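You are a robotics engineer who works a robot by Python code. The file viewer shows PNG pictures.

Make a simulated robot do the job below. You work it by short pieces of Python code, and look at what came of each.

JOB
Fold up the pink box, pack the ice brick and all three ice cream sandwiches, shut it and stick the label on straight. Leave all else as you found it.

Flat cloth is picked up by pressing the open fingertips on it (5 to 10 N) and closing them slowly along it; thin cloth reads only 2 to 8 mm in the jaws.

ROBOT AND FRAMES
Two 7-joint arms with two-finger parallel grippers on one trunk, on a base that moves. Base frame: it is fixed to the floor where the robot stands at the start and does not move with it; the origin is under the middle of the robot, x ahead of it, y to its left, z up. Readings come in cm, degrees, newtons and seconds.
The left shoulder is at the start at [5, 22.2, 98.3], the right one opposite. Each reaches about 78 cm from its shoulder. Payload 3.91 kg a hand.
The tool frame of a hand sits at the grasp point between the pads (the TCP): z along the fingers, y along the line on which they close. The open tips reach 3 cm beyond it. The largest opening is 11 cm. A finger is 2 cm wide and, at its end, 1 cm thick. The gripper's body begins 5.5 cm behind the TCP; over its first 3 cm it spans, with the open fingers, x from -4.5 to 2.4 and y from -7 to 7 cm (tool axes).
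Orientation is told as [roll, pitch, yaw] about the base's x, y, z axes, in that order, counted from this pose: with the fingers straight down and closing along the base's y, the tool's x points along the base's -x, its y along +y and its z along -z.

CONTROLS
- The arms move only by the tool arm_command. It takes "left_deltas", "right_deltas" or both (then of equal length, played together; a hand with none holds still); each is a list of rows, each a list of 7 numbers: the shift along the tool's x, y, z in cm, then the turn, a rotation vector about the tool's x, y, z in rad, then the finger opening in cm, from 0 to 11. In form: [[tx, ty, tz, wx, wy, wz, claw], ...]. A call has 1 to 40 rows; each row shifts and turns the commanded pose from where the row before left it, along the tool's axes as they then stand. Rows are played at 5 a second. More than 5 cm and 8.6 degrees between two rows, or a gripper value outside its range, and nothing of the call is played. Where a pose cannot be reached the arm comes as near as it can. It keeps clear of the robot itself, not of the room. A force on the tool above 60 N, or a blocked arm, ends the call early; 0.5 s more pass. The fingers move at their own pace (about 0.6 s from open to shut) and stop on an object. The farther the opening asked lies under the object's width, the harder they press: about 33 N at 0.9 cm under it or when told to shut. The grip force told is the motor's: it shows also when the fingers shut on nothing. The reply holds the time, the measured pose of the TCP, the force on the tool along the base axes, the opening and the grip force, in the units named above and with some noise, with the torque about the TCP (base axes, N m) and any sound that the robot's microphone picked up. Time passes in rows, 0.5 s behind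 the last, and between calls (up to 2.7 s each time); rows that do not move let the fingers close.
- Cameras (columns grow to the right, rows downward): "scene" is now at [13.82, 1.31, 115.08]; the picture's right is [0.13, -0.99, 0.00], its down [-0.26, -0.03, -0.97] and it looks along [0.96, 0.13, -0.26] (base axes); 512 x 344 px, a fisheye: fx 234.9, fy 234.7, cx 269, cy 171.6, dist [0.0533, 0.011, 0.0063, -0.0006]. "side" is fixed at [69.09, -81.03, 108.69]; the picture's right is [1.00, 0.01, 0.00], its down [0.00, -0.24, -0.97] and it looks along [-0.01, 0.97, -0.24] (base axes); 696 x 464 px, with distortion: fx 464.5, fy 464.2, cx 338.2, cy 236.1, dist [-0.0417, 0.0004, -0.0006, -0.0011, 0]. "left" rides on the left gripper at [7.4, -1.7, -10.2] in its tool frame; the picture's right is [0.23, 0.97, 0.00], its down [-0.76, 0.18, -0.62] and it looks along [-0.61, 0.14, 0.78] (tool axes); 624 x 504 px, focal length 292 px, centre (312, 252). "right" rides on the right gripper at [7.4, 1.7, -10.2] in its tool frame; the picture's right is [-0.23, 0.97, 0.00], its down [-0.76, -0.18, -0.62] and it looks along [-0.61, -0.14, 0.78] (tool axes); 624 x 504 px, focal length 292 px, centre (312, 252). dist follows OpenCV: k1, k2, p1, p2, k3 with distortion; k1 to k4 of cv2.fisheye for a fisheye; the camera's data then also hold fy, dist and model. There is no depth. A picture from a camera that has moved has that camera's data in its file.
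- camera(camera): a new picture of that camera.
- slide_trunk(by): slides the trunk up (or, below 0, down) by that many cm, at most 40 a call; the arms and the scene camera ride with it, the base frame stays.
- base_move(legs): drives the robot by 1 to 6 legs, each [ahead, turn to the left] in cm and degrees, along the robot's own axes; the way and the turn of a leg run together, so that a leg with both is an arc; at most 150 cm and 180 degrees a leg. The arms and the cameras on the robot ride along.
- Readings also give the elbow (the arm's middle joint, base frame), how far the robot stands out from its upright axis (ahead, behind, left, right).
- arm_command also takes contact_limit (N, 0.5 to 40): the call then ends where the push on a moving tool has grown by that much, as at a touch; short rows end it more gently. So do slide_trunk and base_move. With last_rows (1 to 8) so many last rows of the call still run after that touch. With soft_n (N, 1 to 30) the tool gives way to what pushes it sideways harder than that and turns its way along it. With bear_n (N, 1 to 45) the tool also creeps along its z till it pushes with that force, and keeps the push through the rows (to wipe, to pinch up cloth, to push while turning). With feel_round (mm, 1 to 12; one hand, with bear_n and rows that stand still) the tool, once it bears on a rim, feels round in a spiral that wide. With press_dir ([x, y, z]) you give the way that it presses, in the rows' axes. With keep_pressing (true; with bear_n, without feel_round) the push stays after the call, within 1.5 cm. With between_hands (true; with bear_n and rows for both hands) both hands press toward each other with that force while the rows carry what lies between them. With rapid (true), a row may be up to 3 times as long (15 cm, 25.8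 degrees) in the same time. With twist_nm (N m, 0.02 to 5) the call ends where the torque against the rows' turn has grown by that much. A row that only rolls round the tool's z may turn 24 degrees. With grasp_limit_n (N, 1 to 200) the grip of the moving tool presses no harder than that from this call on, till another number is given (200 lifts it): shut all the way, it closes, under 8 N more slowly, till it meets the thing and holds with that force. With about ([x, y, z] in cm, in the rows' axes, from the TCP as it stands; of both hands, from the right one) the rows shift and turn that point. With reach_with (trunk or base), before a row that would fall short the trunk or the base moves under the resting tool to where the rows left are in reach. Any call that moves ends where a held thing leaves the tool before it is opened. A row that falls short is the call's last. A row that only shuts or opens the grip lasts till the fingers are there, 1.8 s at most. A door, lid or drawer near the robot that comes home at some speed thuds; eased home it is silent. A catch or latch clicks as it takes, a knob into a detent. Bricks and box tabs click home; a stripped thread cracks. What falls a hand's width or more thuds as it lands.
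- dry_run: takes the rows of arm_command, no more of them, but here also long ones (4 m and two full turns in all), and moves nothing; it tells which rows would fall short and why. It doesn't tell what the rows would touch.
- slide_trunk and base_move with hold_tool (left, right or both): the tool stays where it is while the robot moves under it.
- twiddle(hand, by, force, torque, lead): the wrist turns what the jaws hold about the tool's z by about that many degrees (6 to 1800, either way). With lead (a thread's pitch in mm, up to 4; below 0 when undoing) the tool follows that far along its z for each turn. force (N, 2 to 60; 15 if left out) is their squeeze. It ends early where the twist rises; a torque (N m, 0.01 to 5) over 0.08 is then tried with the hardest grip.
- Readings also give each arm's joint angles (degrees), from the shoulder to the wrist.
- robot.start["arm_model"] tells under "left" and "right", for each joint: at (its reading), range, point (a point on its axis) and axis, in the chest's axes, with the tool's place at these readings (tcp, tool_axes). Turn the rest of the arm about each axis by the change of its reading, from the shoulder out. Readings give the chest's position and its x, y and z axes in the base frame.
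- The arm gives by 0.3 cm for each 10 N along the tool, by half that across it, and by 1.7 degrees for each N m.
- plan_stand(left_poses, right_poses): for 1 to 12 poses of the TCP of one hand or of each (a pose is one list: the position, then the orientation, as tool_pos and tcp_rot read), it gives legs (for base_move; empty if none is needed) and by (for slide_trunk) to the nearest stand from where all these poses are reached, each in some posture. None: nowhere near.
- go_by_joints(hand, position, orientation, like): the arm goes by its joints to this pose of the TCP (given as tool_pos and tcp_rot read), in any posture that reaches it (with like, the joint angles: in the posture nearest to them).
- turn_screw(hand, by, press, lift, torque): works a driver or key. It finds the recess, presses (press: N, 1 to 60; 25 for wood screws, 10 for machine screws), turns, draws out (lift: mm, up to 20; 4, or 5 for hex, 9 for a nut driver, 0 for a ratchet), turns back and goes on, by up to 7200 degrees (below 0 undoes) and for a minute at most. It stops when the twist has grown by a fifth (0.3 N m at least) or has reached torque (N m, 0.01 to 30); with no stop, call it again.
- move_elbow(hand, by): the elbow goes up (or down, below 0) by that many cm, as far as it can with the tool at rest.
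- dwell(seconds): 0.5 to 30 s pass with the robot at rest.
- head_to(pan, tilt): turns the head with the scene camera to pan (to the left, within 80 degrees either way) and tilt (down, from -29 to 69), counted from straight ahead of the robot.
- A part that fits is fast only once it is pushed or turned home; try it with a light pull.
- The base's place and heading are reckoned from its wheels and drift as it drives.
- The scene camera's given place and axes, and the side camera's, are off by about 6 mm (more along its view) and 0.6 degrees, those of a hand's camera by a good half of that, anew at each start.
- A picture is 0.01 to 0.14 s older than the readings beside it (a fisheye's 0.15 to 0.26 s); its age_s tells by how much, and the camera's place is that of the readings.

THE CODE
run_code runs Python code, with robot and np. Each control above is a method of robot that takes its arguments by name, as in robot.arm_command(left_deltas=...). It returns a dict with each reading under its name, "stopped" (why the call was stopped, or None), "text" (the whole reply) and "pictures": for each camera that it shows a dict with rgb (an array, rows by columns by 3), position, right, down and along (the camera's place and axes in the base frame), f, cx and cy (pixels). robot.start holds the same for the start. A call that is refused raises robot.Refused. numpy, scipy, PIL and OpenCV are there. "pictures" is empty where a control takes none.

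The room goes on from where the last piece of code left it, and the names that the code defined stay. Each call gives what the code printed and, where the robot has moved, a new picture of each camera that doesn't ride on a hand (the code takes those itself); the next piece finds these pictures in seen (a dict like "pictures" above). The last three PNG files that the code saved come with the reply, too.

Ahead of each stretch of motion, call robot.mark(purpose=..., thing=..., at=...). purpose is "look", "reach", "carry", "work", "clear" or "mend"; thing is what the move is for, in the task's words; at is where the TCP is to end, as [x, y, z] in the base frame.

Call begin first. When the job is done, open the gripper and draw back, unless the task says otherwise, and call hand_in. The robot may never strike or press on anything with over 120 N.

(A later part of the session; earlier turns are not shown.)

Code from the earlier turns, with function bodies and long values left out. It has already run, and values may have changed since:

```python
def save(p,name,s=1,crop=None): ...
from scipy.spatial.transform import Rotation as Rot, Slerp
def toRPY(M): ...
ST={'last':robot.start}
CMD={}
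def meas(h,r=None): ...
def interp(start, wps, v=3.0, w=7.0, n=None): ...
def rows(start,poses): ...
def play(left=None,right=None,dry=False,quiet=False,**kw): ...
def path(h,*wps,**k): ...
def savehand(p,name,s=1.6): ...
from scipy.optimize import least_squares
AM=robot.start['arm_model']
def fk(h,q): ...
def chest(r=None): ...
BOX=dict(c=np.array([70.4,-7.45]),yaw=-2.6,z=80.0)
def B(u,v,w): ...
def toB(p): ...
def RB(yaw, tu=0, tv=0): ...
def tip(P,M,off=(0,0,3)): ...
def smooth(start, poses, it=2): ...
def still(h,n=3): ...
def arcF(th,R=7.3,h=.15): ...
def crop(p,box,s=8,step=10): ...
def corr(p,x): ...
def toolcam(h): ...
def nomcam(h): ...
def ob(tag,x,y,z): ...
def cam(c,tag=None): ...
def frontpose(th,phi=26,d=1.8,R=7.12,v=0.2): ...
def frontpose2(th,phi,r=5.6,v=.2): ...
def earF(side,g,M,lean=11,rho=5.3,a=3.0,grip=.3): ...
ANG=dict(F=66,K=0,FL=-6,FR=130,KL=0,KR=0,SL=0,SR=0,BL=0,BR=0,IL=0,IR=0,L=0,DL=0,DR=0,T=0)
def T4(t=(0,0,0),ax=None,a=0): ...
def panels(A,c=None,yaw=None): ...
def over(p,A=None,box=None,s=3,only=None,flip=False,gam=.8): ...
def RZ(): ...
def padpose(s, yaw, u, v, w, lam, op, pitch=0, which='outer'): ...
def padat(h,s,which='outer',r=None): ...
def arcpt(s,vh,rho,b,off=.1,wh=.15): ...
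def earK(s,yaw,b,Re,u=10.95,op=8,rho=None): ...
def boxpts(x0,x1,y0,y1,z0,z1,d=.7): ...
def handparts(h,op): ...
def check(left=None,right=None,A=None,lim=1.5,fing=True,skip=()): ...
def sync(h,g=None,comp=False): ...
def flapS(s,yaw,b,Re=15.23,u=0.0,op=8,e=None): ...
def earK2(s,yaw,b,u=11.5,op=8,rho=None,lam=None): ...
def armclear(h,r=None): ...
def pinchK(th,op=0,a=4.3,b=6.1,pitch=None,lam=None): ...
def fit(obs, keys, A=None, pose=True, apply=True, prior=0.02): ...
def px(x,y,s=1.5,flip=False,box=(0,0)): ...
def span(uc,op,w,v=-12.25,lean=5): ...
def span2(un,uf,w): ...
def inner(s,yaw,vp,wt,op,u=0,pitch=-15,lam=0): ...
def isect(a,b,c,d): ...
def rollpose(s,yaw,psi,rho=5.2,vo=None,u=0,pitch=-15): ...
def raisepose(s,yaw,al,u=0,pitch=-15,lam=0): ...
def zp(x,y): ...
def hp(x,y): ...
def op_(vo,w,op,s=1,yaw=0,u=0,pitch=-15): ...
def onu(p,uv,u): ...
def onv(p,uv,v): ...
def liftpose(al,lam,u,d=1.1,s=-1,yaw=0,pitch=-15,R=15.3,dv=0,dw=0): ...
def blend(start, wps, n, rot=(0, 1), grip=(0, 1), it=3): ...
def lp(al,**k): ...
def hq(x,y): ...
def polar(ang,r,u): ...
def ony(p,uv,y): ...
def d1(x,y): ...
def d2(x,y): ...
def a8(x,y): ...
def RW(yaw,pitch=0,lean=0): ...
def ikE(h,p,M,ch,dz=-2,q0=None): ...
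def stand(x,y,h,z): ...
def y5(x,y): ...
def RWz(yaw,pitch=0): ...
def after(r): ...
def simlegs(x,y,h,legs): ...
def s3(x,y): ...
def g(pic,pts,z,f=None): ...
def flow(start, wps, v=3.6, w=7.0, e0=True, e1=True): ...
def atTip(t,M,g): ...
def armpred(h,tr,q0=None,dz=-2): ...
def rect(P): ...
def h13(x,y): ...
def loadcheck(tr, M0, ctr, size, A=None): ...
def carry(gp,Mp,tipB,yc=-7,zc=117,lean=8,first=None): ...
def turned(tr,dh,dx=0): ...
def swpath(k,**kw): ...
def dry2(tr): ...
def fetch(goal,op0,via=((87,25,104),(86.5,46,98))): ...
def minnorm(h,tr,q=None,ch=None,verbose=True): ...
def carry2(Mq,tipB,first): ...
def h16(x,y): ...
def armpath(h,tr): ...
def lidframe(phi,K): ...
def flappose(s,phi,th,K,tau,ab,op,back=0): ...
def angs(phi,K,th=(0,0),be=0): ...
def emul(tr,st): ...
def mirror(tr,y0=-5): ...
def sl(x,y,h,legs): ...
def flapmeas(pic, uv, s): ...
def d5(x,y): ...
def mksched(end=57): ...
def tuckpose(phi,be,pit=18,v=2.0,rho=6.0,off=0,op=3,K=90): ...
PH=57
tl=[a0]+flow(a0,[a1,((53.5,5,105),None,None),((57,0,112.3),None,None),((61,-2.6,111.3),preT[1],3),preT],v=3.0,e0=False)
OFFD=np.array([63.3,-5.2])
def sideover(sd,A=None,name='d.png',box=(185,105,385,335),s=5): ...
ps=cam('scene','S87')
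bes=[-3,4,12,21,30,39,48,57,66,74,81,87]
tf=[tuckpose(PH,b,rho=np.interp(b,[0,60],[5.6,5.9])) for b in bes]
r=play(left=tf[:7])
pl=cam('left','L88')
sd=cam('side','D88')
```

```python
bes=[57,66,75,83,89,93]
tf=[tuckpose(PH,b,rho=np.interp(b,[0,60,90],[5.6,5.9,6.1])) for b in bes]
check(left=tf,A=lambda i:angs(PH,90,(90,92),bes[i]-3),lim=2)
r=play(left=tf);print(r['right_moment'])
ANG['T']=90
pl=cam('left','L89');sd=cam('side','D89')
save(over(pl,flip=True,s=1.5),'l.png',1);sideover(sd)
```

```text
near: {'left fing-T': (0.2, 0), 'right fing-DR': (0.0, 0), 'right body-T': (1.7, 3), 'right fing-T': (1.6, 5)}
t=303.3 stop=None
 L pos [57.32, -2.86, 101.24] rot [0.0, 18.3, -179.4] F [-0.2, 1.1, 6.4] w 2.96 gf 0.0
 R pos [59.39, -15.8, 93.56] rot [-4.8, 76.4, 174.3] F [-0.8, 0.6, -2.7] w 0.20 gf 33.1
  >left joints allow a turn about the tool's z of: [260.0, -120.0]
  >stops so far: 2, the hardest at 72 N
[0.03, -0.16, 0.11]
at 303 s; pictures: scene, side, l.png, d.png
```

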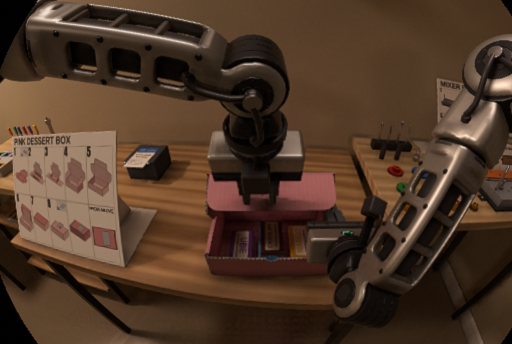

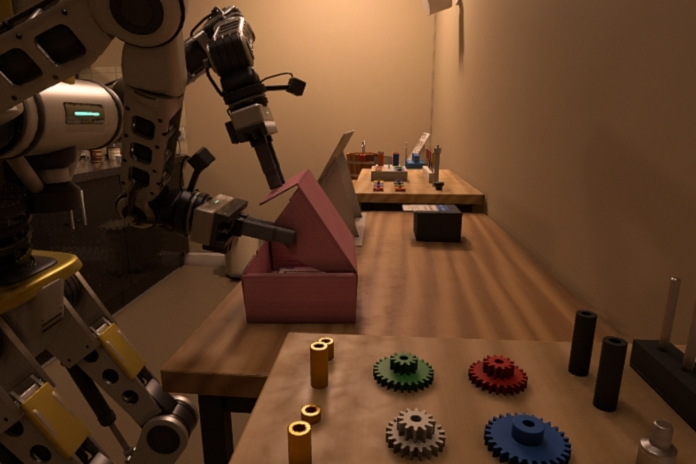

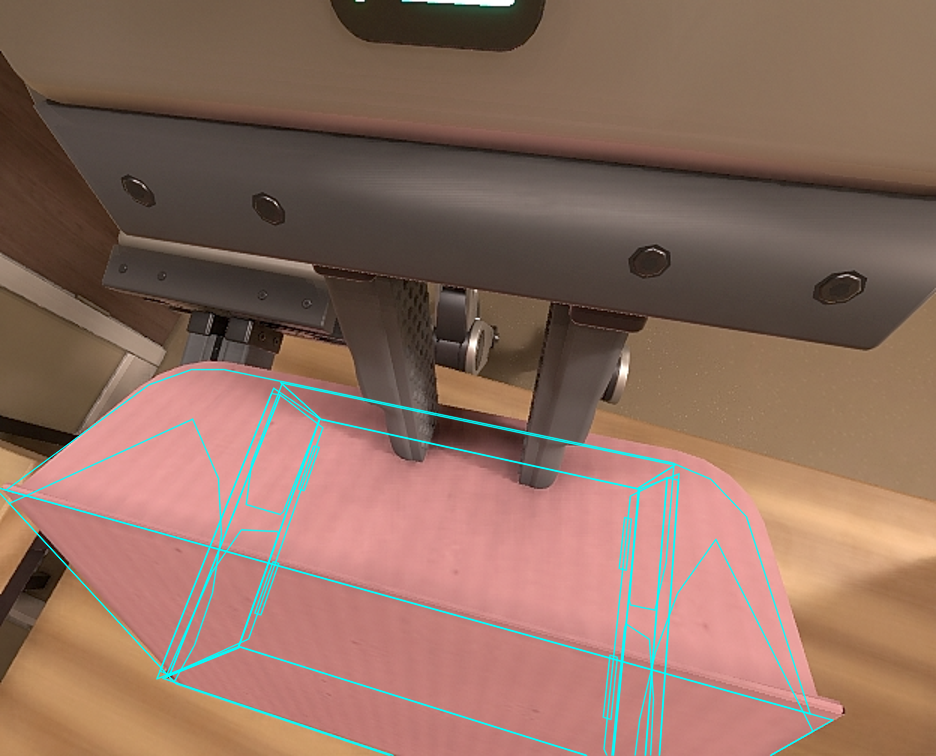

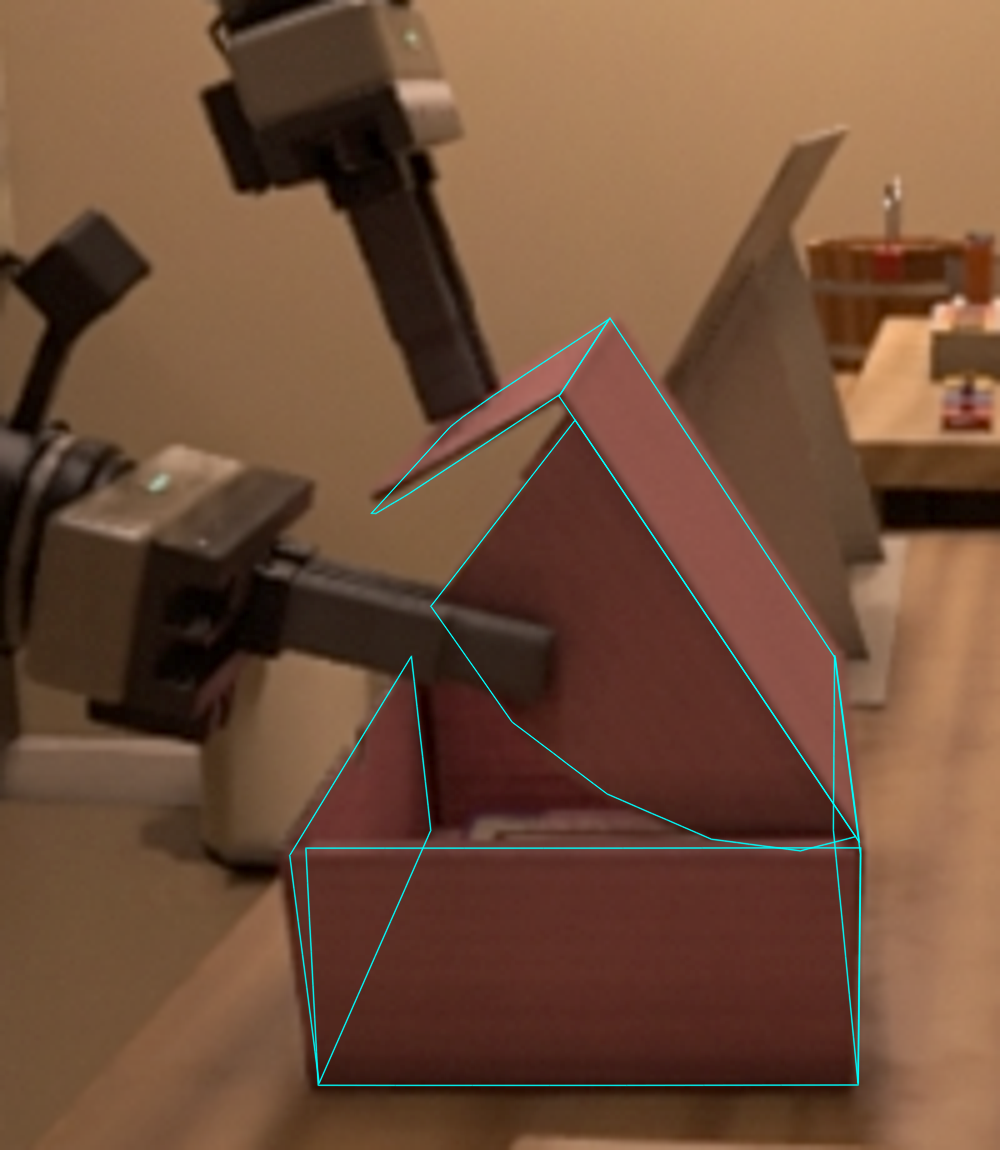

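```python
def lidpose(phi,a=7.5,v=-8,pit=4,off=0,op=1.5,K=90):
    H,ea,en=lidframe(phi,K);Mb_=RW(180,pit);ex=Mb_[:,0];n=-en
    C=H+a*ea+(.125+off)*n+ex*(1 if ex@n>0 else -1)
    M=RZ()@Mb_;return (B(*(C+[0,v,0]))-3*M[:,2],M,op)
p,M,_=CMD['right'];H,ea,en=lidframe(57,90);eaW,enW=RZ()@ea,RZ()@en
a0=(p,M,1.7);a1=(p+2.6*enW-1.3*M[:,2],M,1.7)
preP=lidpose(57,off=1.0)
tr=[a0]+flow(a0,[a1,(a1[0]+[-.3,-6,.8],None,None),((61,-26,99),RW(180,45),None),((68,-21,102),RW(180,12),None),((69.3,-14.5,100),preP[1],1.5),preP],v=3,e0=False)
print(len(tr));check(right=interp(CMD['right'],[q+(2,) for q in tr]),lim=2,skip=('DR',));check(right=tr[4:],lim=2)
cl=[(57,93),(52,95),(47,97),(42,99),(37,101),(32,103),(28,105),(24,106),(21,106),(18.5,105)]
CL=[tuckpose(ph,be,rho=6.1) for ph,be in cl];CR=[lidpose(ph) for ph,be in cl]
check(left=CL,right=CR,A=lambda i:angs(cl[i][0],90,(89,89),cl[i][1]-4),lim=2)
d=play(right=tr+CR,dry=True);d=play(left=CL,dry=True)
```

```text
17
near: {'left fing-T': (0.2, 0), 'right fing-T': (1.5, 0), 'right fing-L': (1.1, 33)}
near: {'left fing-T': (0.2, 0), 'right fing-L': (1.1, 12), 'right fing-DR': (1.9, 12)}
near: {'left fing-T': (0.2, 0), 'right fing-L': (0.1, 0), 'right fing-DR': (1.5, 0), 'right body-L': (1.6, 0), 'right body-T': (1.6, 0), 'right body-LEFT': (2.7, 6), 'left fing-F': (0.6, 9), 'left fing-L': (1.6, 9)}
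right hand would fall short: row 4, 5, 6, 7, 13, 14, 15, 16, 17, 18, 19, 20, 21, 22, 23, 24, 25, 26, 27 (row 4: joint 3, 4, 5 at its end (1 is at the shoulder); short by 3.2 cm and 5.0 degrees; another posture of the arm reaches the last pose; with reach_with the robot looks for a place from which the rows are in reach)
every row is in reach
at 303 s; pictures: scene, side
```

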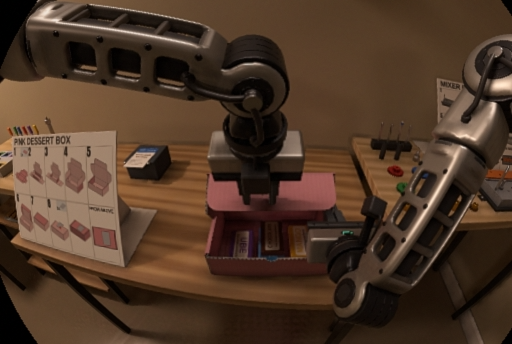

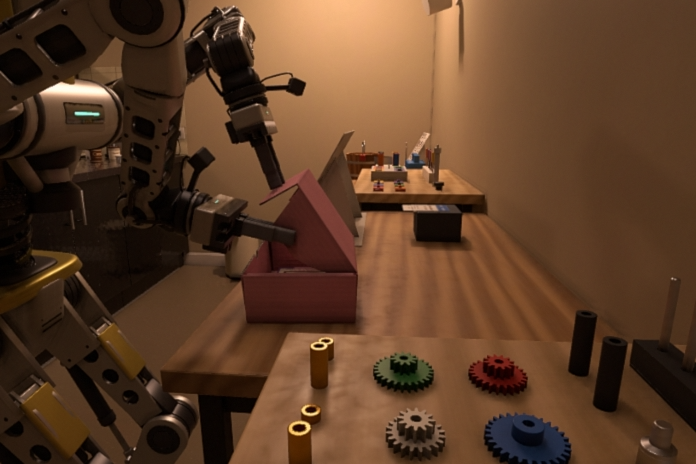

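```python
def dr(h,tr): return robot.dry_run(**{h+'_deltas':rows(CMD[h],tr)})['text'][:190]
p,M,_=CMD['right'];t0=p+3*M[:,2];print(toB(t0),toRPY(M))
def retreat(p1,y2,p2,y3,p3,dz2=1.5):
    t1=t0+2.3*enW-1.3*M[:,2]
    M1=Rot.from_euler('y',M is None or p1,degrees=True).as_matrix()@M
    w=[atTip(t1,M1,2.0),atTip(t1+[0,-4.5,dz2],RW(y2,p2),None),atTip((62.5,-23,96),RW(y3,p3),None),((68.5,-21,101.5),RW(-175,12),None),((69.3,-14.5,100),preP[1],1.5),preP]
    a0=(p,M,1.7);return [a0]+flow(a0,w,v=3,e0=False)
for prm in[(5,-172,58,-165,35),(9,-175,52,-170,30),(6,-160,60,-150,35),(10,-165,50,-160,28,3)]:
    t=retreat(*prm);print(prm,len(t),dr('right',t+CR));check(right=interp(t[1],[q+(2,) for q in t[2:-2]]),lim=1.5)
```

```text
[ -0.98 -11.09  12.78] [ -4.49  75.94 174.47]
(5, -172, 58, -165, 35) 17 right hand would fall short: row 4, 5, 6, 23, 24, 25, 26, 27 (row 4: joint 3, 4, 5 at its end (1 is at the shoulder); short by 2.9 cm and 7.0 degrees; another posture of the arm reaches the 
near: {'left fing-T': (0.2, 0), 'right fing-DR': (0.3, 2)}
(9, -175, 52, -170, 30) 16 right hand would fall short: row 4, 5 (row 4: joint 4 at its end (1 is at the shoulder); short by 2.4 cm and 6.0 degrees; another posture of the arm reaches the last pose; with reach_with th
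near: {'left fing-T': (0.2, 0), 'right fing-DR': (0.3, 2)}
(6, -160, 60, -150, 35) 19 right hand would fall short: row 4, 5, 6, 7, 8, 24, 25, 26, 27, 28, 29 (row 4: joint 3, 4, 5 at its end (1 is at the shoulder); short by 1.9 cm and 7.0 degrees; another posture of the arm re
near: {'left fing-T': (0.2, 0), 'right fing-DR': (0.5, 2)}
(10, -165, 50, -160, 28, 3) 17 right hand would fall short: row 4, 5, 6 (row 4: joint 4 at its end (1 is at the shoulder); short by 1.8 cm and 6.0 degrees; another posture of the arm reaches the last pose; with reach_with
near: {'left fing-T': (0.2, 0), 'right fing-DR': (0.1, 3)}
at 303 s; pictures: scene, side
```

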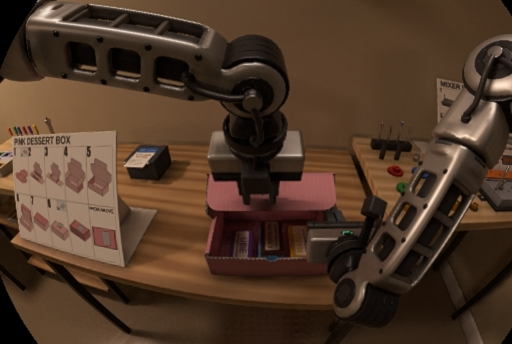

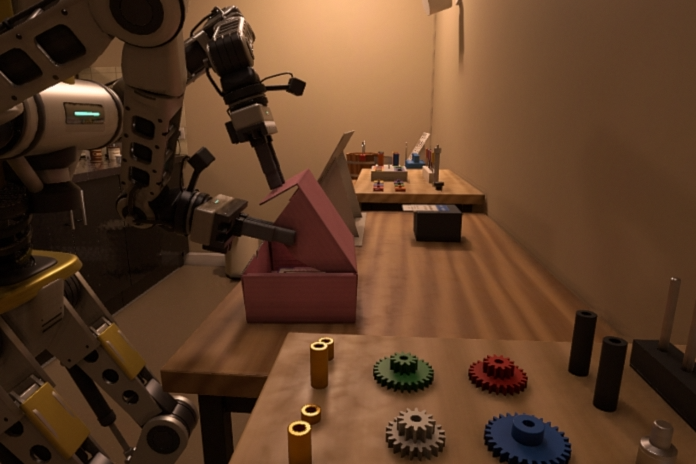

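```python
def lidpose(phi,a=7.5,v=-8,pit=6,off=0,op=.6,K=90,yaw=-172):
    H,ea,en=lidframe(phi,K);Mb_=RW(yaw,pit);n=-en
    cs=np.array([Mb_@[x,y*(op/2+.6),0] for x in(1,-1) for y in(1,-1)]);c=cs[np.argmin(cs@n)]
    C=H+a*ea+(.125+off)*n-c*[1,0,1]
    M=RZ()@Mb_;return (B(*(C+[0,v,0]))-3*M[:,2],M,op)
preP=lidpose(57,off=1.0);CR=[lidpose(ph) for ph,be in cl]
def retreat(y1,p1,y2,p2,y3,p3):
    t1=t0+2.5*enW-1.2*M[:,2]
    w=[atTip(t1,RW(y1,p1),2.0),atTip(t1+[0,-1.5,0],RW(y2,p2),None),atTip(t1+[2,-6.5,2.5],RW(y3,p3),None),((65.5,-24,99.5),RW(-150,28),None),((69,-19,101.5),RW(-165,12),None),((69.4,-14.3,99.8),preP[1],.6),preP]
    a0=(p,M,1.7);return [a0]+flow(a0,w,v=3,w=7.5,e0=False)
for prm in[(-178,76,-152,75,-138,58),(-175,78,-145,78,-135,60),(-178,74,-155,70,-145,50)]:
    t=retreat(*prm);print(prm,len(t),dr('right',t+CR));check(right=interp(t[2],[q+(2,) for q in t[3:-2]]),lim=1.5)
```

```text
(-178, 76, -152, 75, -138, 58) 20 right hand would fall short: row 2, 3, 4, 5, 6, 7, 8 (row 2: joint 3, 5 at its end (1 is at the shoulder); short by 2.0 cm and 2.0 degrees; another posture of the arm reaches the last pose; 
near: {'left fing-T': (0.2, 0), 'right fing-DR': (1.0, 2)}
(-175, 78, -145, 78, -135, 60) 21 right hand would fall short: row 2, 3, 4, 5, 6, 7, 8 (row 2: joint 3, 5 at its end (1 is at the shoulder); short by 2.8 cm and 4.0 degrees; another posture of the arm reaches the last pose; 
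near: {'left fing-T': (0.2, 0), 'right fing-DR': (1.0, 3)}
(-178, 74, -155, 70, -145, 50) 19 right hand would fall short: row 2, 3, 4, 5, 6, 7, 8 (row 2: joint 3, 5 at its end (1 is at the shoulder); short by 1.9 cm and 2.0 degrees; another posture of the arm reaches the last pose; 
near: {'left fing-T': (0.2, 0), 'right fing-DR': (0.9, 2)}
at 303 s; pictures: scene, side
```

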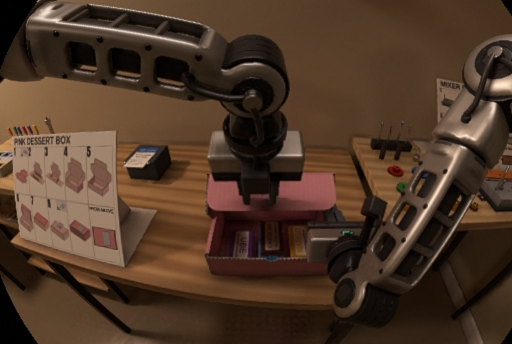

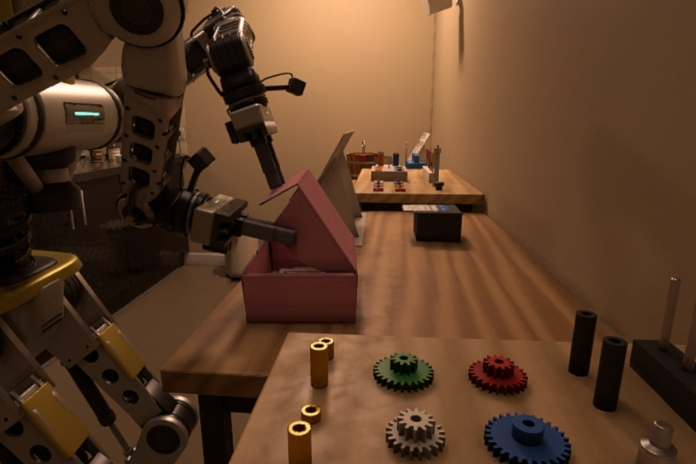

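```python
qR=np.array(ST['last']['right_joint angles']);print(qR,chest()[0])
def ikb(h,p,M,q0,m=.5):
    c,A=chest();pl=A.T@(p-c);Ml=A.T@M;rg=np.array(AM[h]['range']);qs=np.clip(q0,rg[:,0]+m+.1,rg[:,1]-m-.1)
    def f(q):
        a,B_,_=fk(h,q);return np.r_[a-pl,20*Rot.from_matrix(B_@Ml.T).as_rotvec(),.002*(q-q0)]
    s=least_squares(f,qs,bounds=(rg[:,0]+m,rg[:,1]-m),max_nfev=40);return np.linalg.norm(s.fun[:6]),s.x
print('now',ikb('right',*meas('right'),qR))
t1=t0+2.5*enW-.9*M[:,2];print(toB(t1))
for dv,dx,dz in[(0,0,0),(-3,0,0),(-3,2.5,0),(-4,5,0),(-5,3,-2)]:
    print('shift',dv,dx,dz)
    for yaw in(-195,-185,-172,-155):
        print('   ',yaw,[round(ikb('right',*atTip(t1+[dx,dv,dz],RW(yaw,pt),0)[:2],qR)[0],1) for pt in(76,68,60,50,40,30)])
```

```text
[ 115.3    8.9 -147.1  136.6 -164.8   99.3  152.5] [ 16.46  -4.45 110.41]
now (np.float64(0.2548772243224885), array([ 115.67,    8.85, -146.5 ,  136.46, -163.5 ,   99.12,  152.28]))
[ -3.94 -11.07  11.64]
shift 0 0 0
    -195 [np.float64(0.0), np.float64(0.0), np.float64(0.0), np.float64(0.0), np.float64(0.0), np.float64(0.0)]
    -185 [np.float64(0.0), np.float64(0.0), np.float64(0.0), np.float64(0.0), np.float64(0.0), np.float64(0.0)]
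    -172 [np.float64(2.7), np.float64(1.4), np.float64(0.2), np.float64(0.0), np.float64(0.0), np.float64(0.0)]
    -155 [np.float64(7.3), np.float64(0.1), np.float64(0.1), np.float64(0.0), np.float64(0.0), np.float64(0.0)]
shift -3 0 0
    -195 [np.float64(0.0), np.float64(0.0), np.float64(0.0), np.float64(0.0), np.float64(0.0), np.float64(0.0)]
    -185 [np.float64(0.5), np.float64(0.0), np.float64(0.0), np.float64(0.0), np.float64(0.0), np.float64(0.0)]
    -172 [np.float64(4.1), np.float64(2.8), np.float64(1.3), np.float64(0.0), np.float64(0.0), np.float64(0.0)]
    -155 [np.float64(0.0), np.float64(0.1), np.float64(0.2), np.float64(0.0), np.float64(0.0), np.float64(0.0)]
shift -3 2.5 0
    -195 [np.float64(0.0), np.float64(0.0), np.float64(0.0), np.float64(0.0), np.float64(0.0), np.float64(0.0)]
    -185 [np.float64(0.7), np.float64(0.0), np.float64(0.0), np.float64(0.0), np.float64(0.0), np.float64(0.0)]
    -172 [np.float64(4.3), np.float64(2.7), np.float64(0.7), np.float64(0.0), np.float64(0.0), np.float64(0.0)]
    -155 [np.float64(0.0), np.float64(0.0), np.float64(0.0), np.float64(0.0), np.float64(0.0), np.float64(0.0)]
shift -4 5 0
    -195 [np.float64(0.0), np.float64(0.0), np.float64(0.0), np.float64(0.0), np.float64(0.0), np.float64(0.0)]
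    -185 [np.float64(1.2), np.float64(0.0), np.float64(0.0), np.float64(0.0), np.float64(0.0), np.float64(0.0)]
    -172 [np.float64(4.8), np.float64(3.0), np.float64(0.6), np.float64(0.0), np.float64(0.0), np.float64(0.0)]
    -155 [np.float64(0.0), np.float64(0.0), np.float64(0.0), np.float64(0.0), np.float64(0.0), np.float64(0.0)]
shift -5 3 -2
    -195 [np.float64(0.0), np.float64(0.0), np.float64(0.0), np.float64(0.0), np.float64(0.0), np.float64(0.0)]
    -185 [np.float64(2.1), np.float64(0.8), np.float64(0.0), np.float64(0.0), np.float64(0.0), np.float64(0.0)]
    -172 [np.float64(5.6), np.float64(4.0), np.float64(1.7), np.float64(0.0), np.float64(0.0), np.float64(0.0)]
    -155 [np.float64(0.0), np.float64(0.0), np.float64(0.0), np.float64(0.0), np.float64(0.0), np.float64(0.0)]
at 303 s; pictures: none, as the robot has not moved
```

```python
def retreat(y2,y3,dv):
    w=[atTip(B(-3.8,-11.2,11.7),RW(-187,72),1.7),atTip(B(-3.9,dv+.6,11.9),RW(y2,64),1.2),atTip(B(-2.4,dv,15.5),RW(y3,47),.6),atTip(B(1.5,dv,19),RW(-183,28),None),atTip(B(5.2,-12,18.6),RW(-176,11),None),preP]
    a0=(p,M,1.7);return [a0]+flow(a0,w,v=2.6,w=7.5,e0=False)
for prm in[(-194,-190,-15.2),(-197,-194,-15.5),(-191,-186,-15)]:
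    t=retreat(*prm);print(prm,len(t),dr('right',t+CR));check(right=interp(t[1],[q+(2,) for q in t[2:-1]]),lim=2)
```

```text
(-194, -190, -15.2) 15 every row is in reach
near: {'left fing-T': (0.2, 0), 'right fing-DR': (0.1, 1), 'right body-LEFT': (1.6, 7), 'right fing-T': (1.9, 6), 'right fing-L': (1.4, 23)}
(-197, -194, -15.5) 16 every row is in reach
near: {'left fing-T': (0.2, 0), 'right fing-DR': (0.2, 0), 'right fing-T': (2.0, 7), 'right body-LEFT': (1.2, 7), 'right fing-L': (1.4, 25)}
(-191, -186, -15) 15 every row is in reach
near: {'left fing-T': (0.2, 0), 'right fing-DR': (0.2, 1), 'right fing-T': (1.9, 6), 'right body-LEFT': (2.0, 7), 'right fing-L': (1.4, 23)}
at 303 s; pictures: scene, side
```

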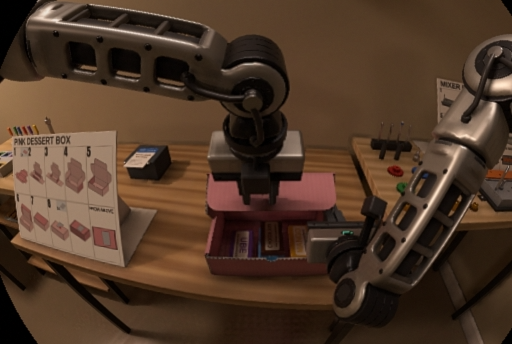

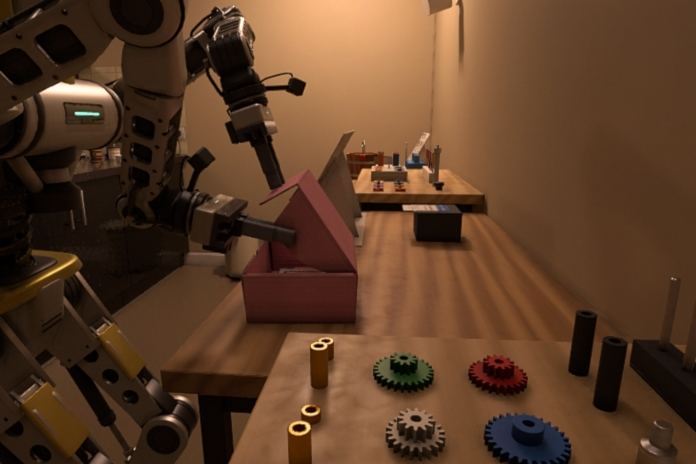

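```python
a0=(p,M,1.7);w1=atTip(B(-4.45,-11.2,11.4),RW(-187,71),1.7)
w=[atTip(B(-4.4,-14.7,11.7),RW(-192,64),1.2),atTip(B(-2.4,-15.5,15.5),RW(-187,47),.6),atTip(B(1.5,-15.5,19),RW(-183,28),None),atTip(B(5.4,-12,18.6),RW(-176,11),None),preP]
t=[a0]+interp(a0,[w1+(2,)]);t+=flow(t[-1],w,v=2.6,w=7.5)
txt=dr('right',t+CR);print(len(t),txt);check(right=interp(t[2],[q+(2,) for q in t[3:-1]]),lim=2)
if 'every row' in txt:
    robot.mark(purpose='reach',thing='pink box: back of the lid',at=CR[0][0].round(1).tolist())
    r=play(right=t)
    ANG.update(DR=89.5,T=87)
    pl=cam('left','L90');pr=cam('right','R90');sd=cam('side','D90');ps=cam('scene','S90')
    save(np.hstack([over(pl,flip=True,s=1.4),over(pr,flip=True,s=1.4)]),'l.png',1);sideover(sd);save(ps,'s.png',5,(170,100,380,300))
```

```text
17 every row is in reach
near: {'left fing-T': (0.2, 0), 'right fing-DR': (0.8, 2), 'right body-LEFT': (2.4, 9), 'right fing-L': (1.4, 25)}
t=307.3 stop=None
 L pos [57.27, -2.82, 101.17] rot [0.0, 18.0, -179.4] F [-2.2, -0.3, 3.6] w 2.96 gf 0.0
 R pos [69.04, -12.87, 97.36] rot [0.0, 6.3, -171.6] F [0.5, 0.2, 1.0] w 0.61 gf 0.0
  >right joints allow a turn about the tool's z of: [140.0, -220.0]
  >stops so far: 2, the hardest at 72 N
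at 307 s; pictures: scene, side, l.png, d.png, s.png
```

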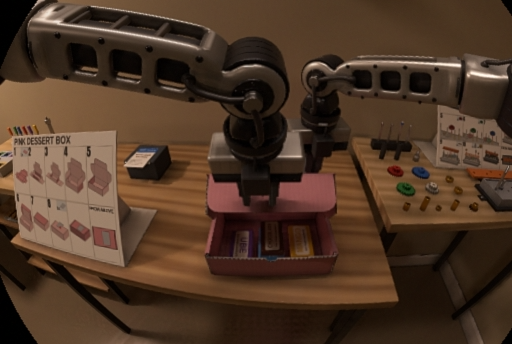

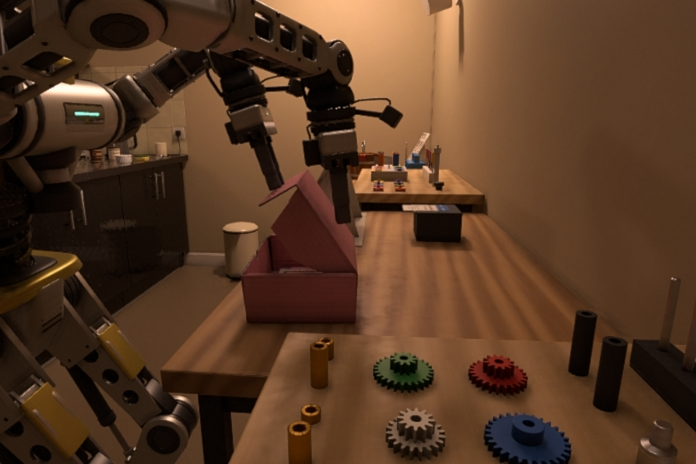

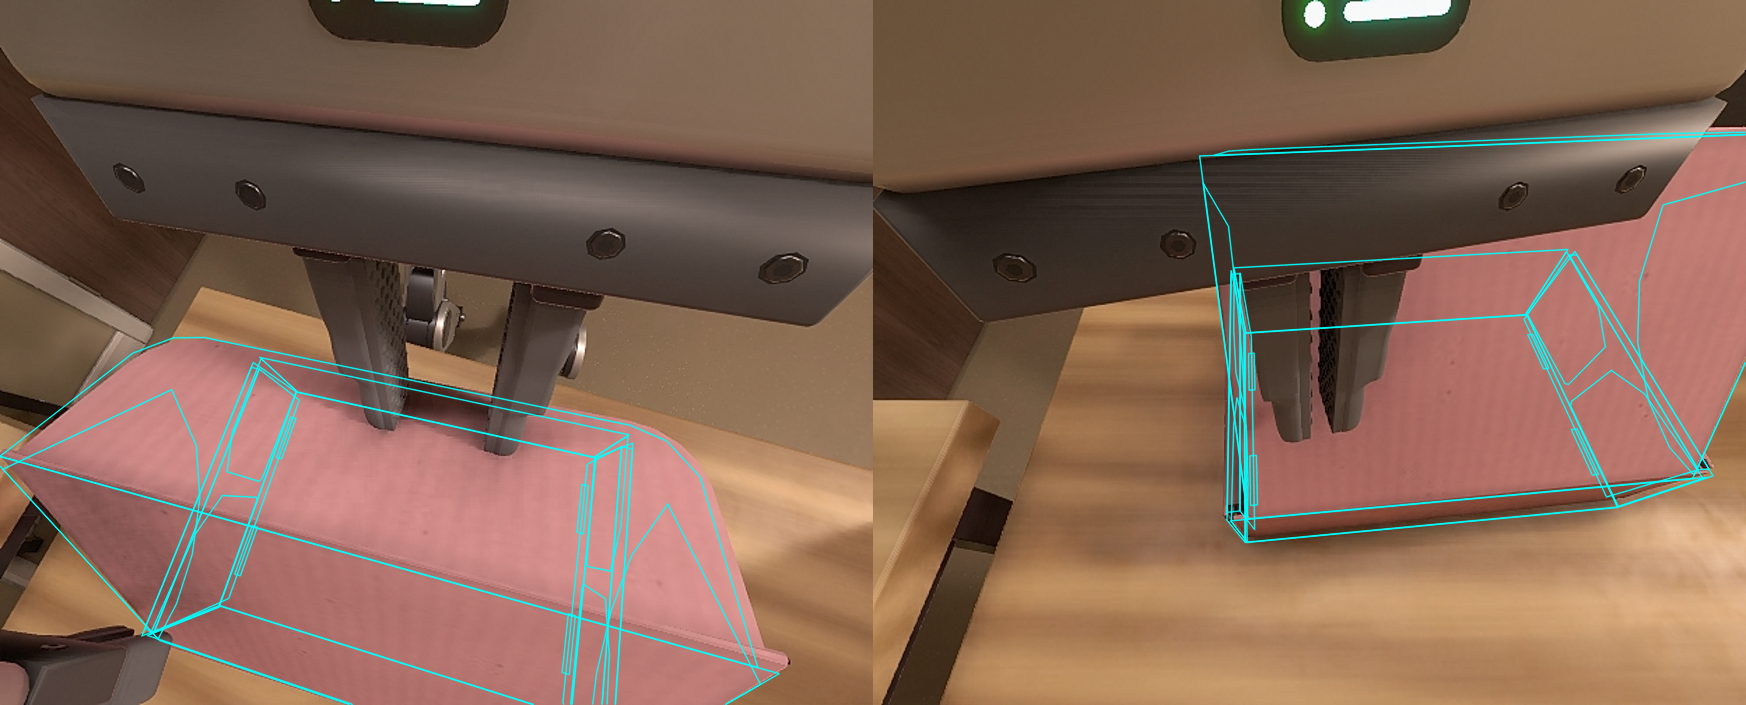

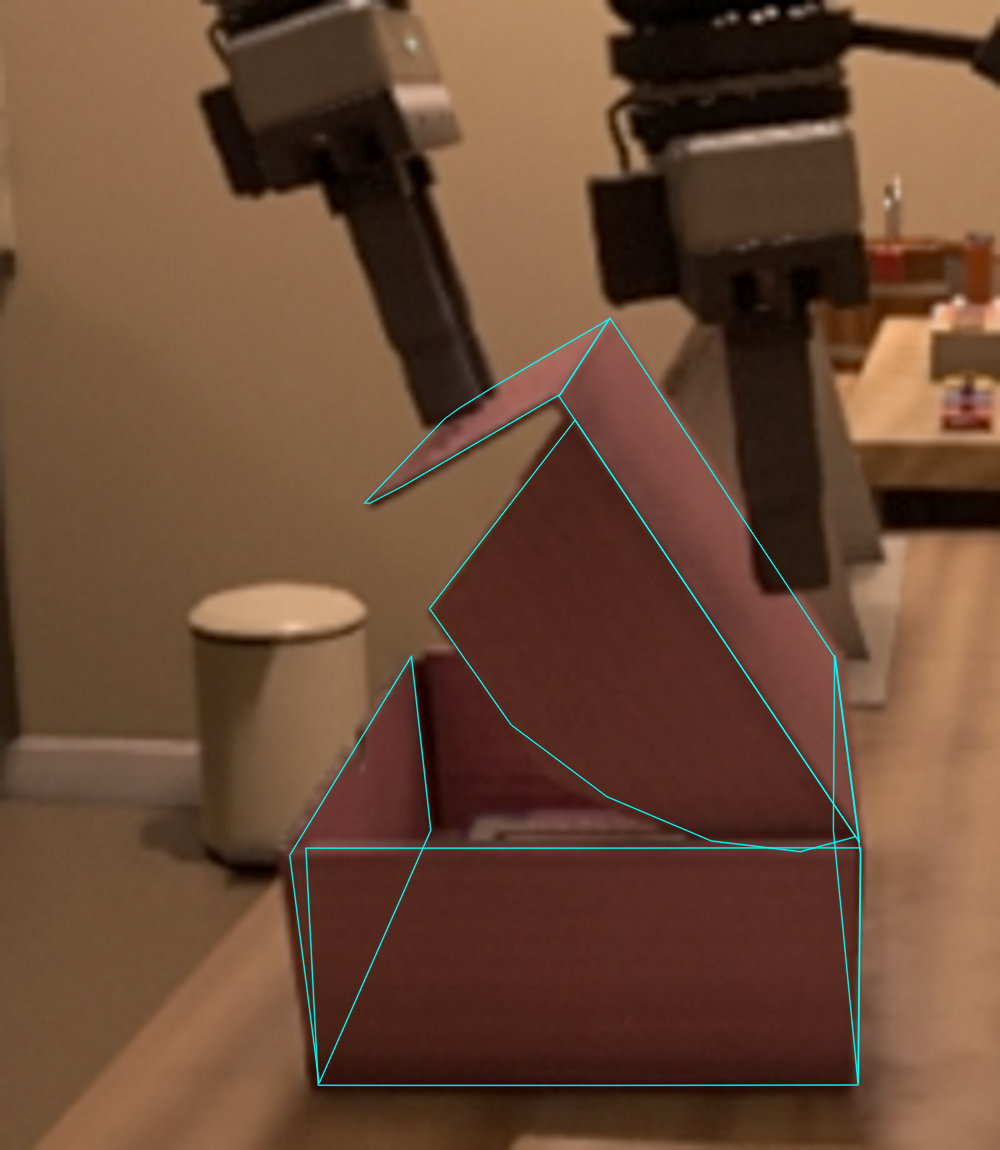

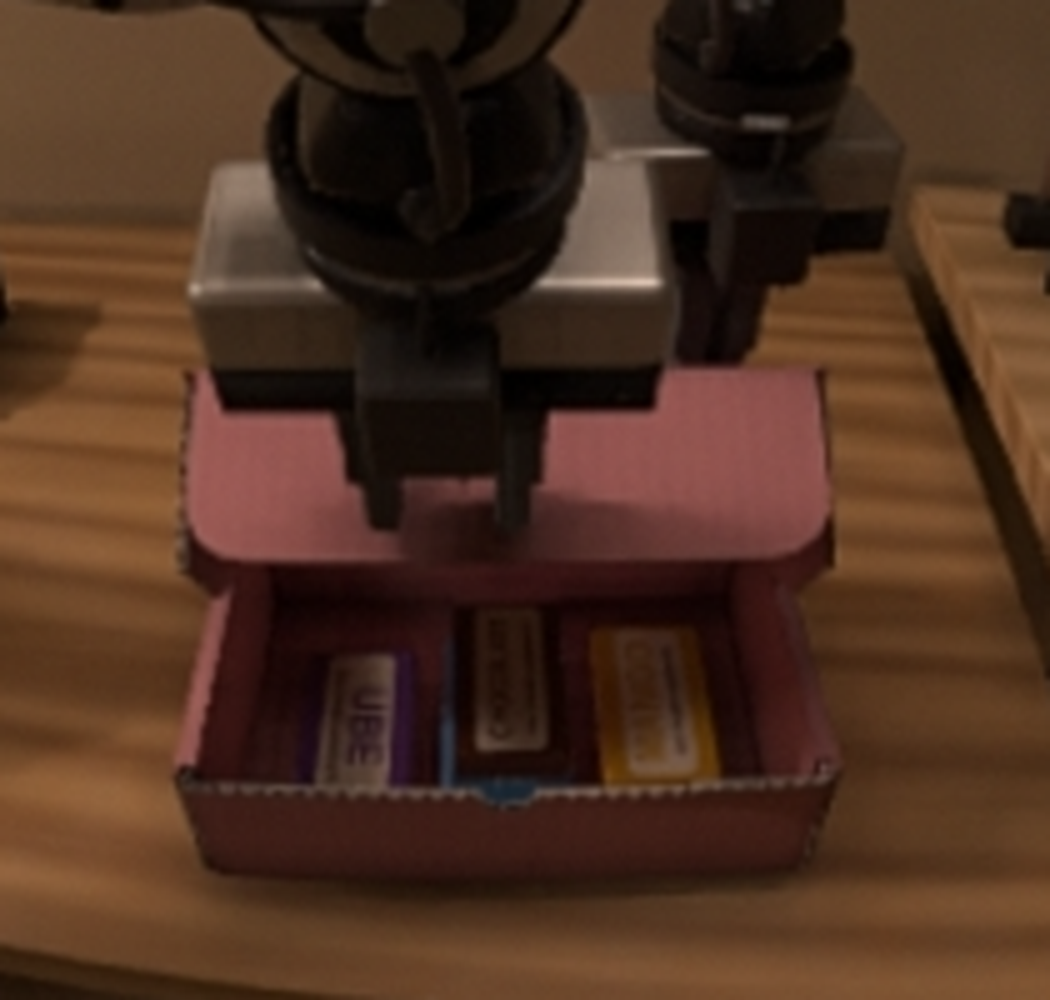

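```python
cl=[(57,93),(54,94),(49,96),(44,98),(39,100),(34,102),(30,104),(28,105)]
CL=[tuckpose(ph,be,rho=6.1) for ph,be in cl];CR=[lidpose(ph) for ph,be in cl]
robot.mark(purpose='work',thing='pink box: shut the lid, tuck flap inside the front wall',at=lidpose(0)[0].round(1).tolist())
r=play(left=CL,right=CR)
ANG.update(angs(28,90,(89.5,89.5),101))
pl=cam('left','L91');pr=cam('right','R91');sd=cam('side','D91');ps=cam('scene','S91')
save(np.hstack([over(pl,flip=True,s=1.4),over(pr,flip=True,s=1.4)]),'l.png',1);sideover(sd,box=(225,185,375,335),s=7);save(ps,'s.png',5,(170,130,380,300))
```

```text
t=309.3 stop=None
 L pos [54.42, -2.9, 93.45] rot [0.0, 17.6, -179.6] F [-4.5, 0.4, 2.1] w 2.96 gf 0.2
 R pos [65.75, -12.89, 94.17] rot [-0.1, 6.1, -171.4] F [2.1, -0.3, 1.7] w 0.61 gf 0.0
  >left joints allow a turn about the tool's z of: [270.0, -70.0]
  >right joints allow a turn about the tool's z of: [130.0, -220.0]
  >stops so far: 2, the hardest at 72 N
at 309 s; pictures: scene, side, l.png, d.png, s.png
```

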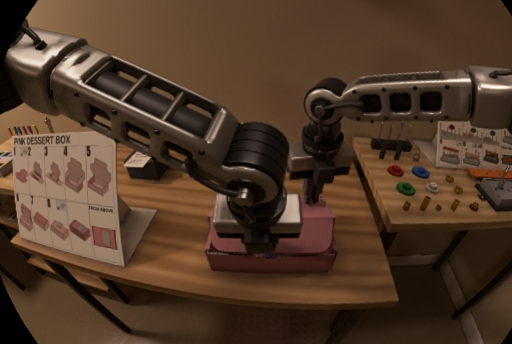

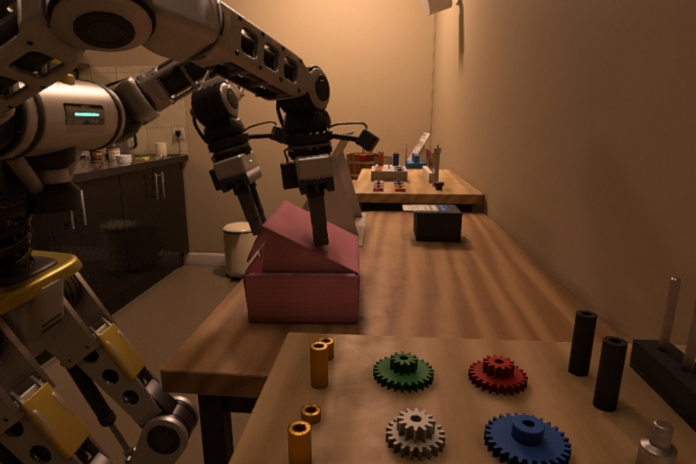

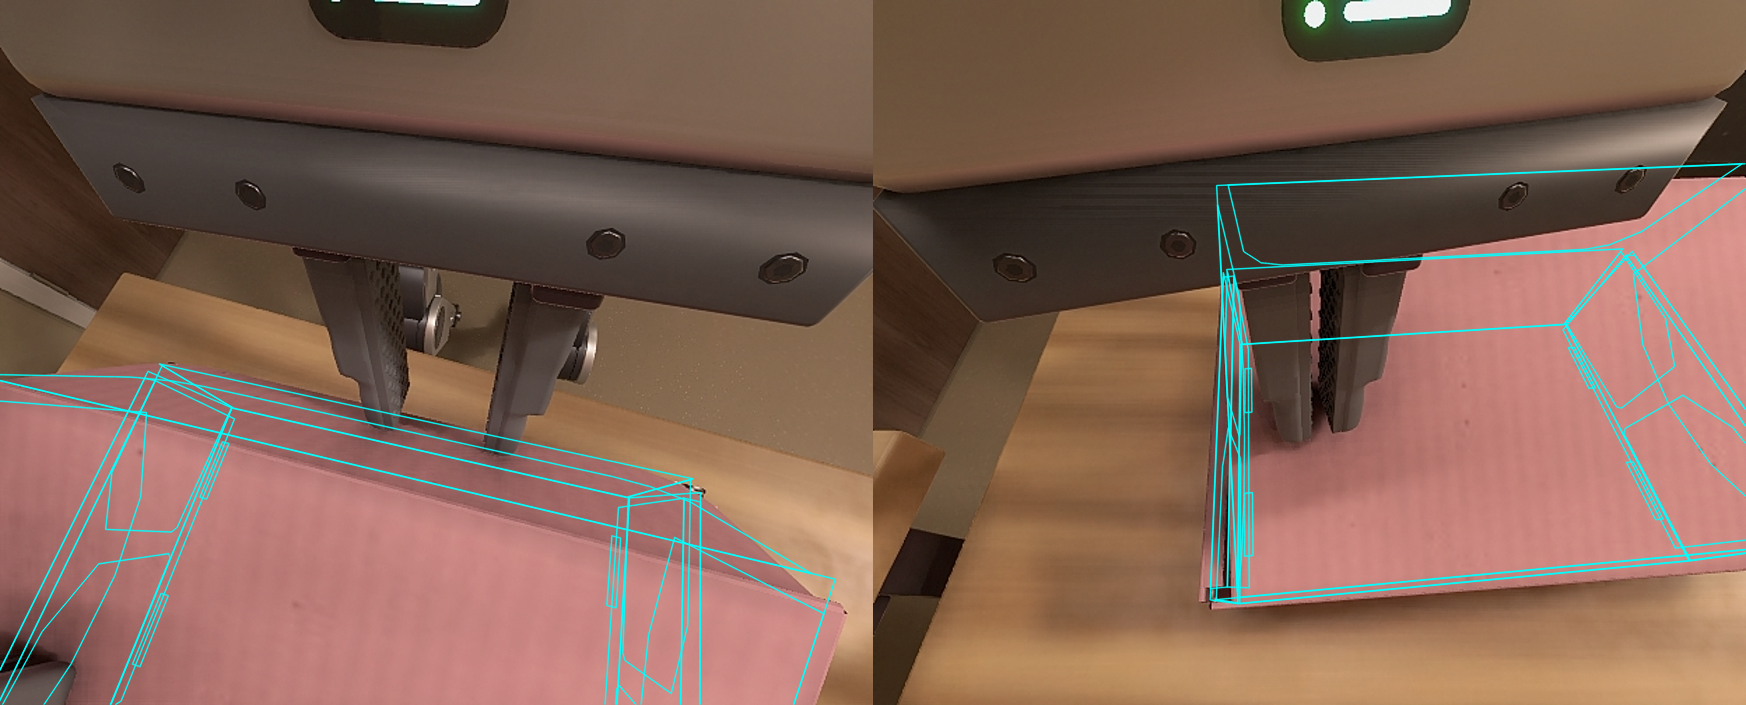

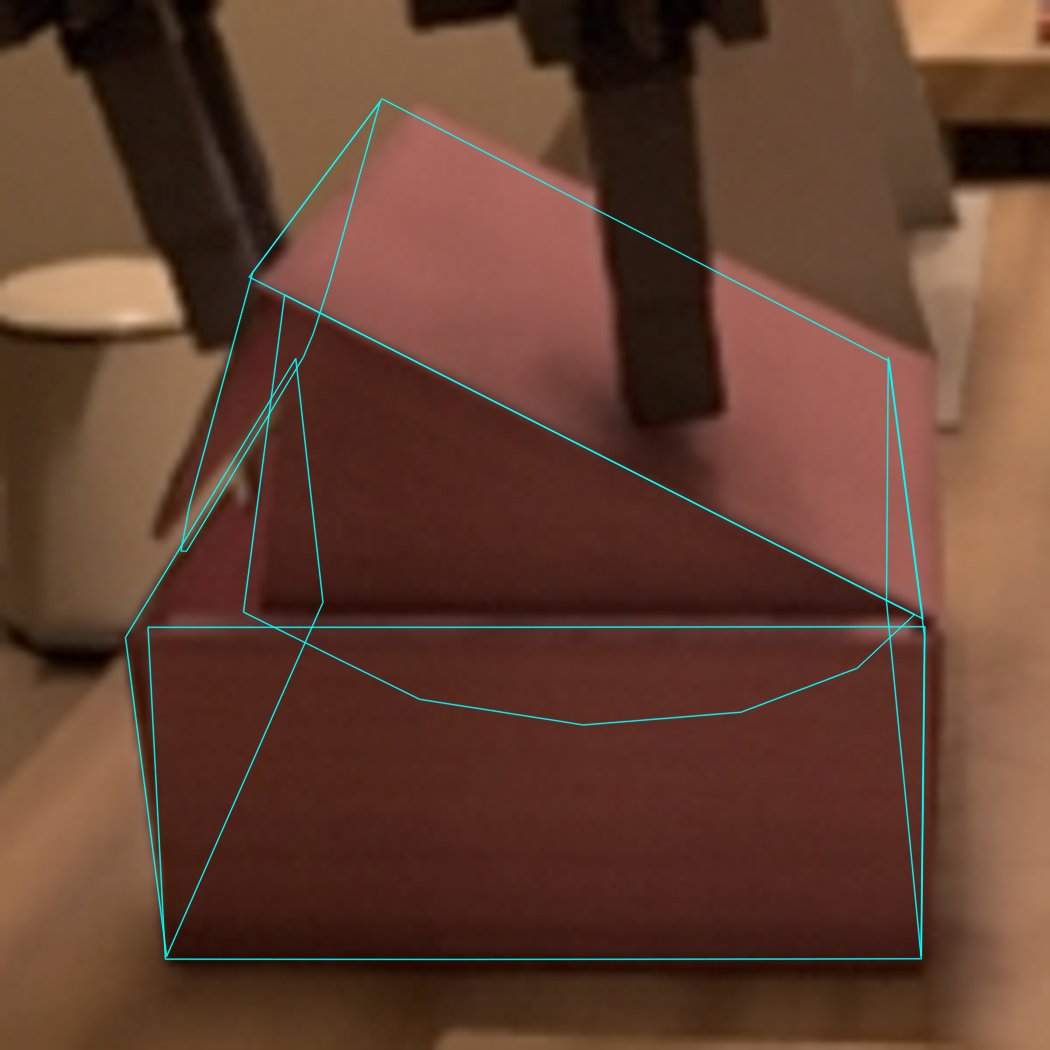

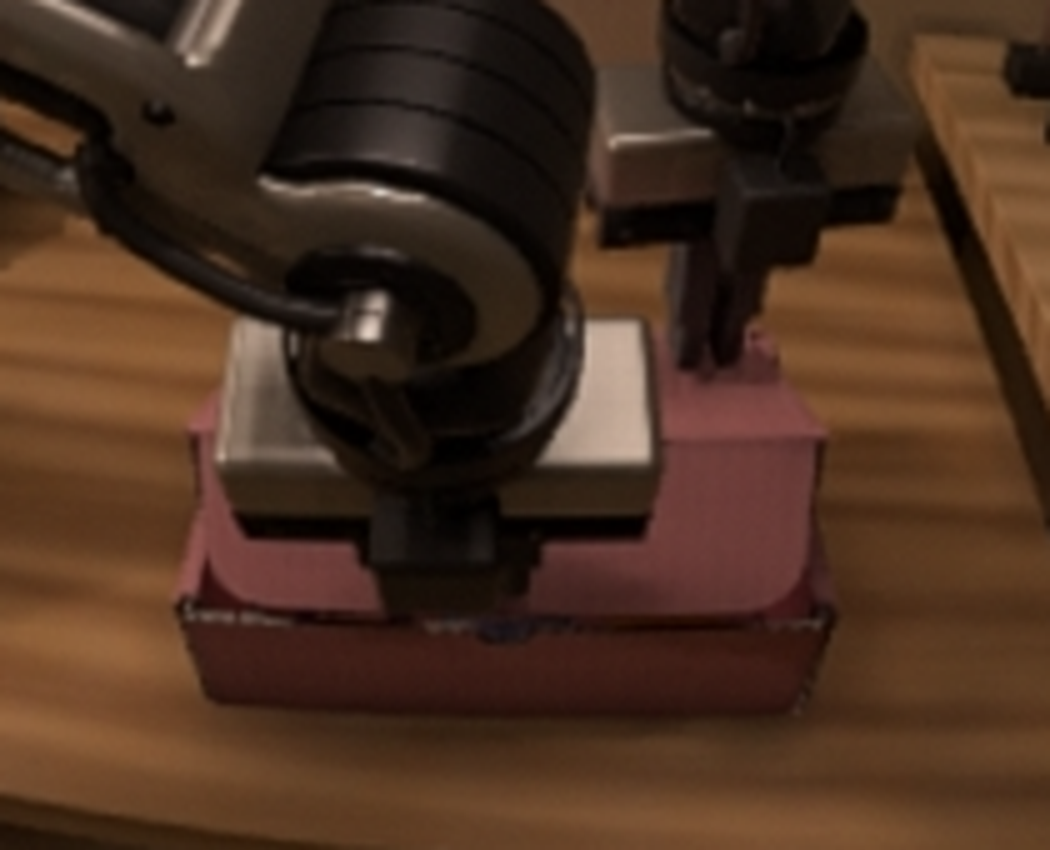

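```python
save(sd,'d.png',12,(235,195,305,290));savehand(pl,'l.png',2);savehand(pr,'r.png',2)
```

```text
at 309 s; pictures: d.png, l.png, r.png
```

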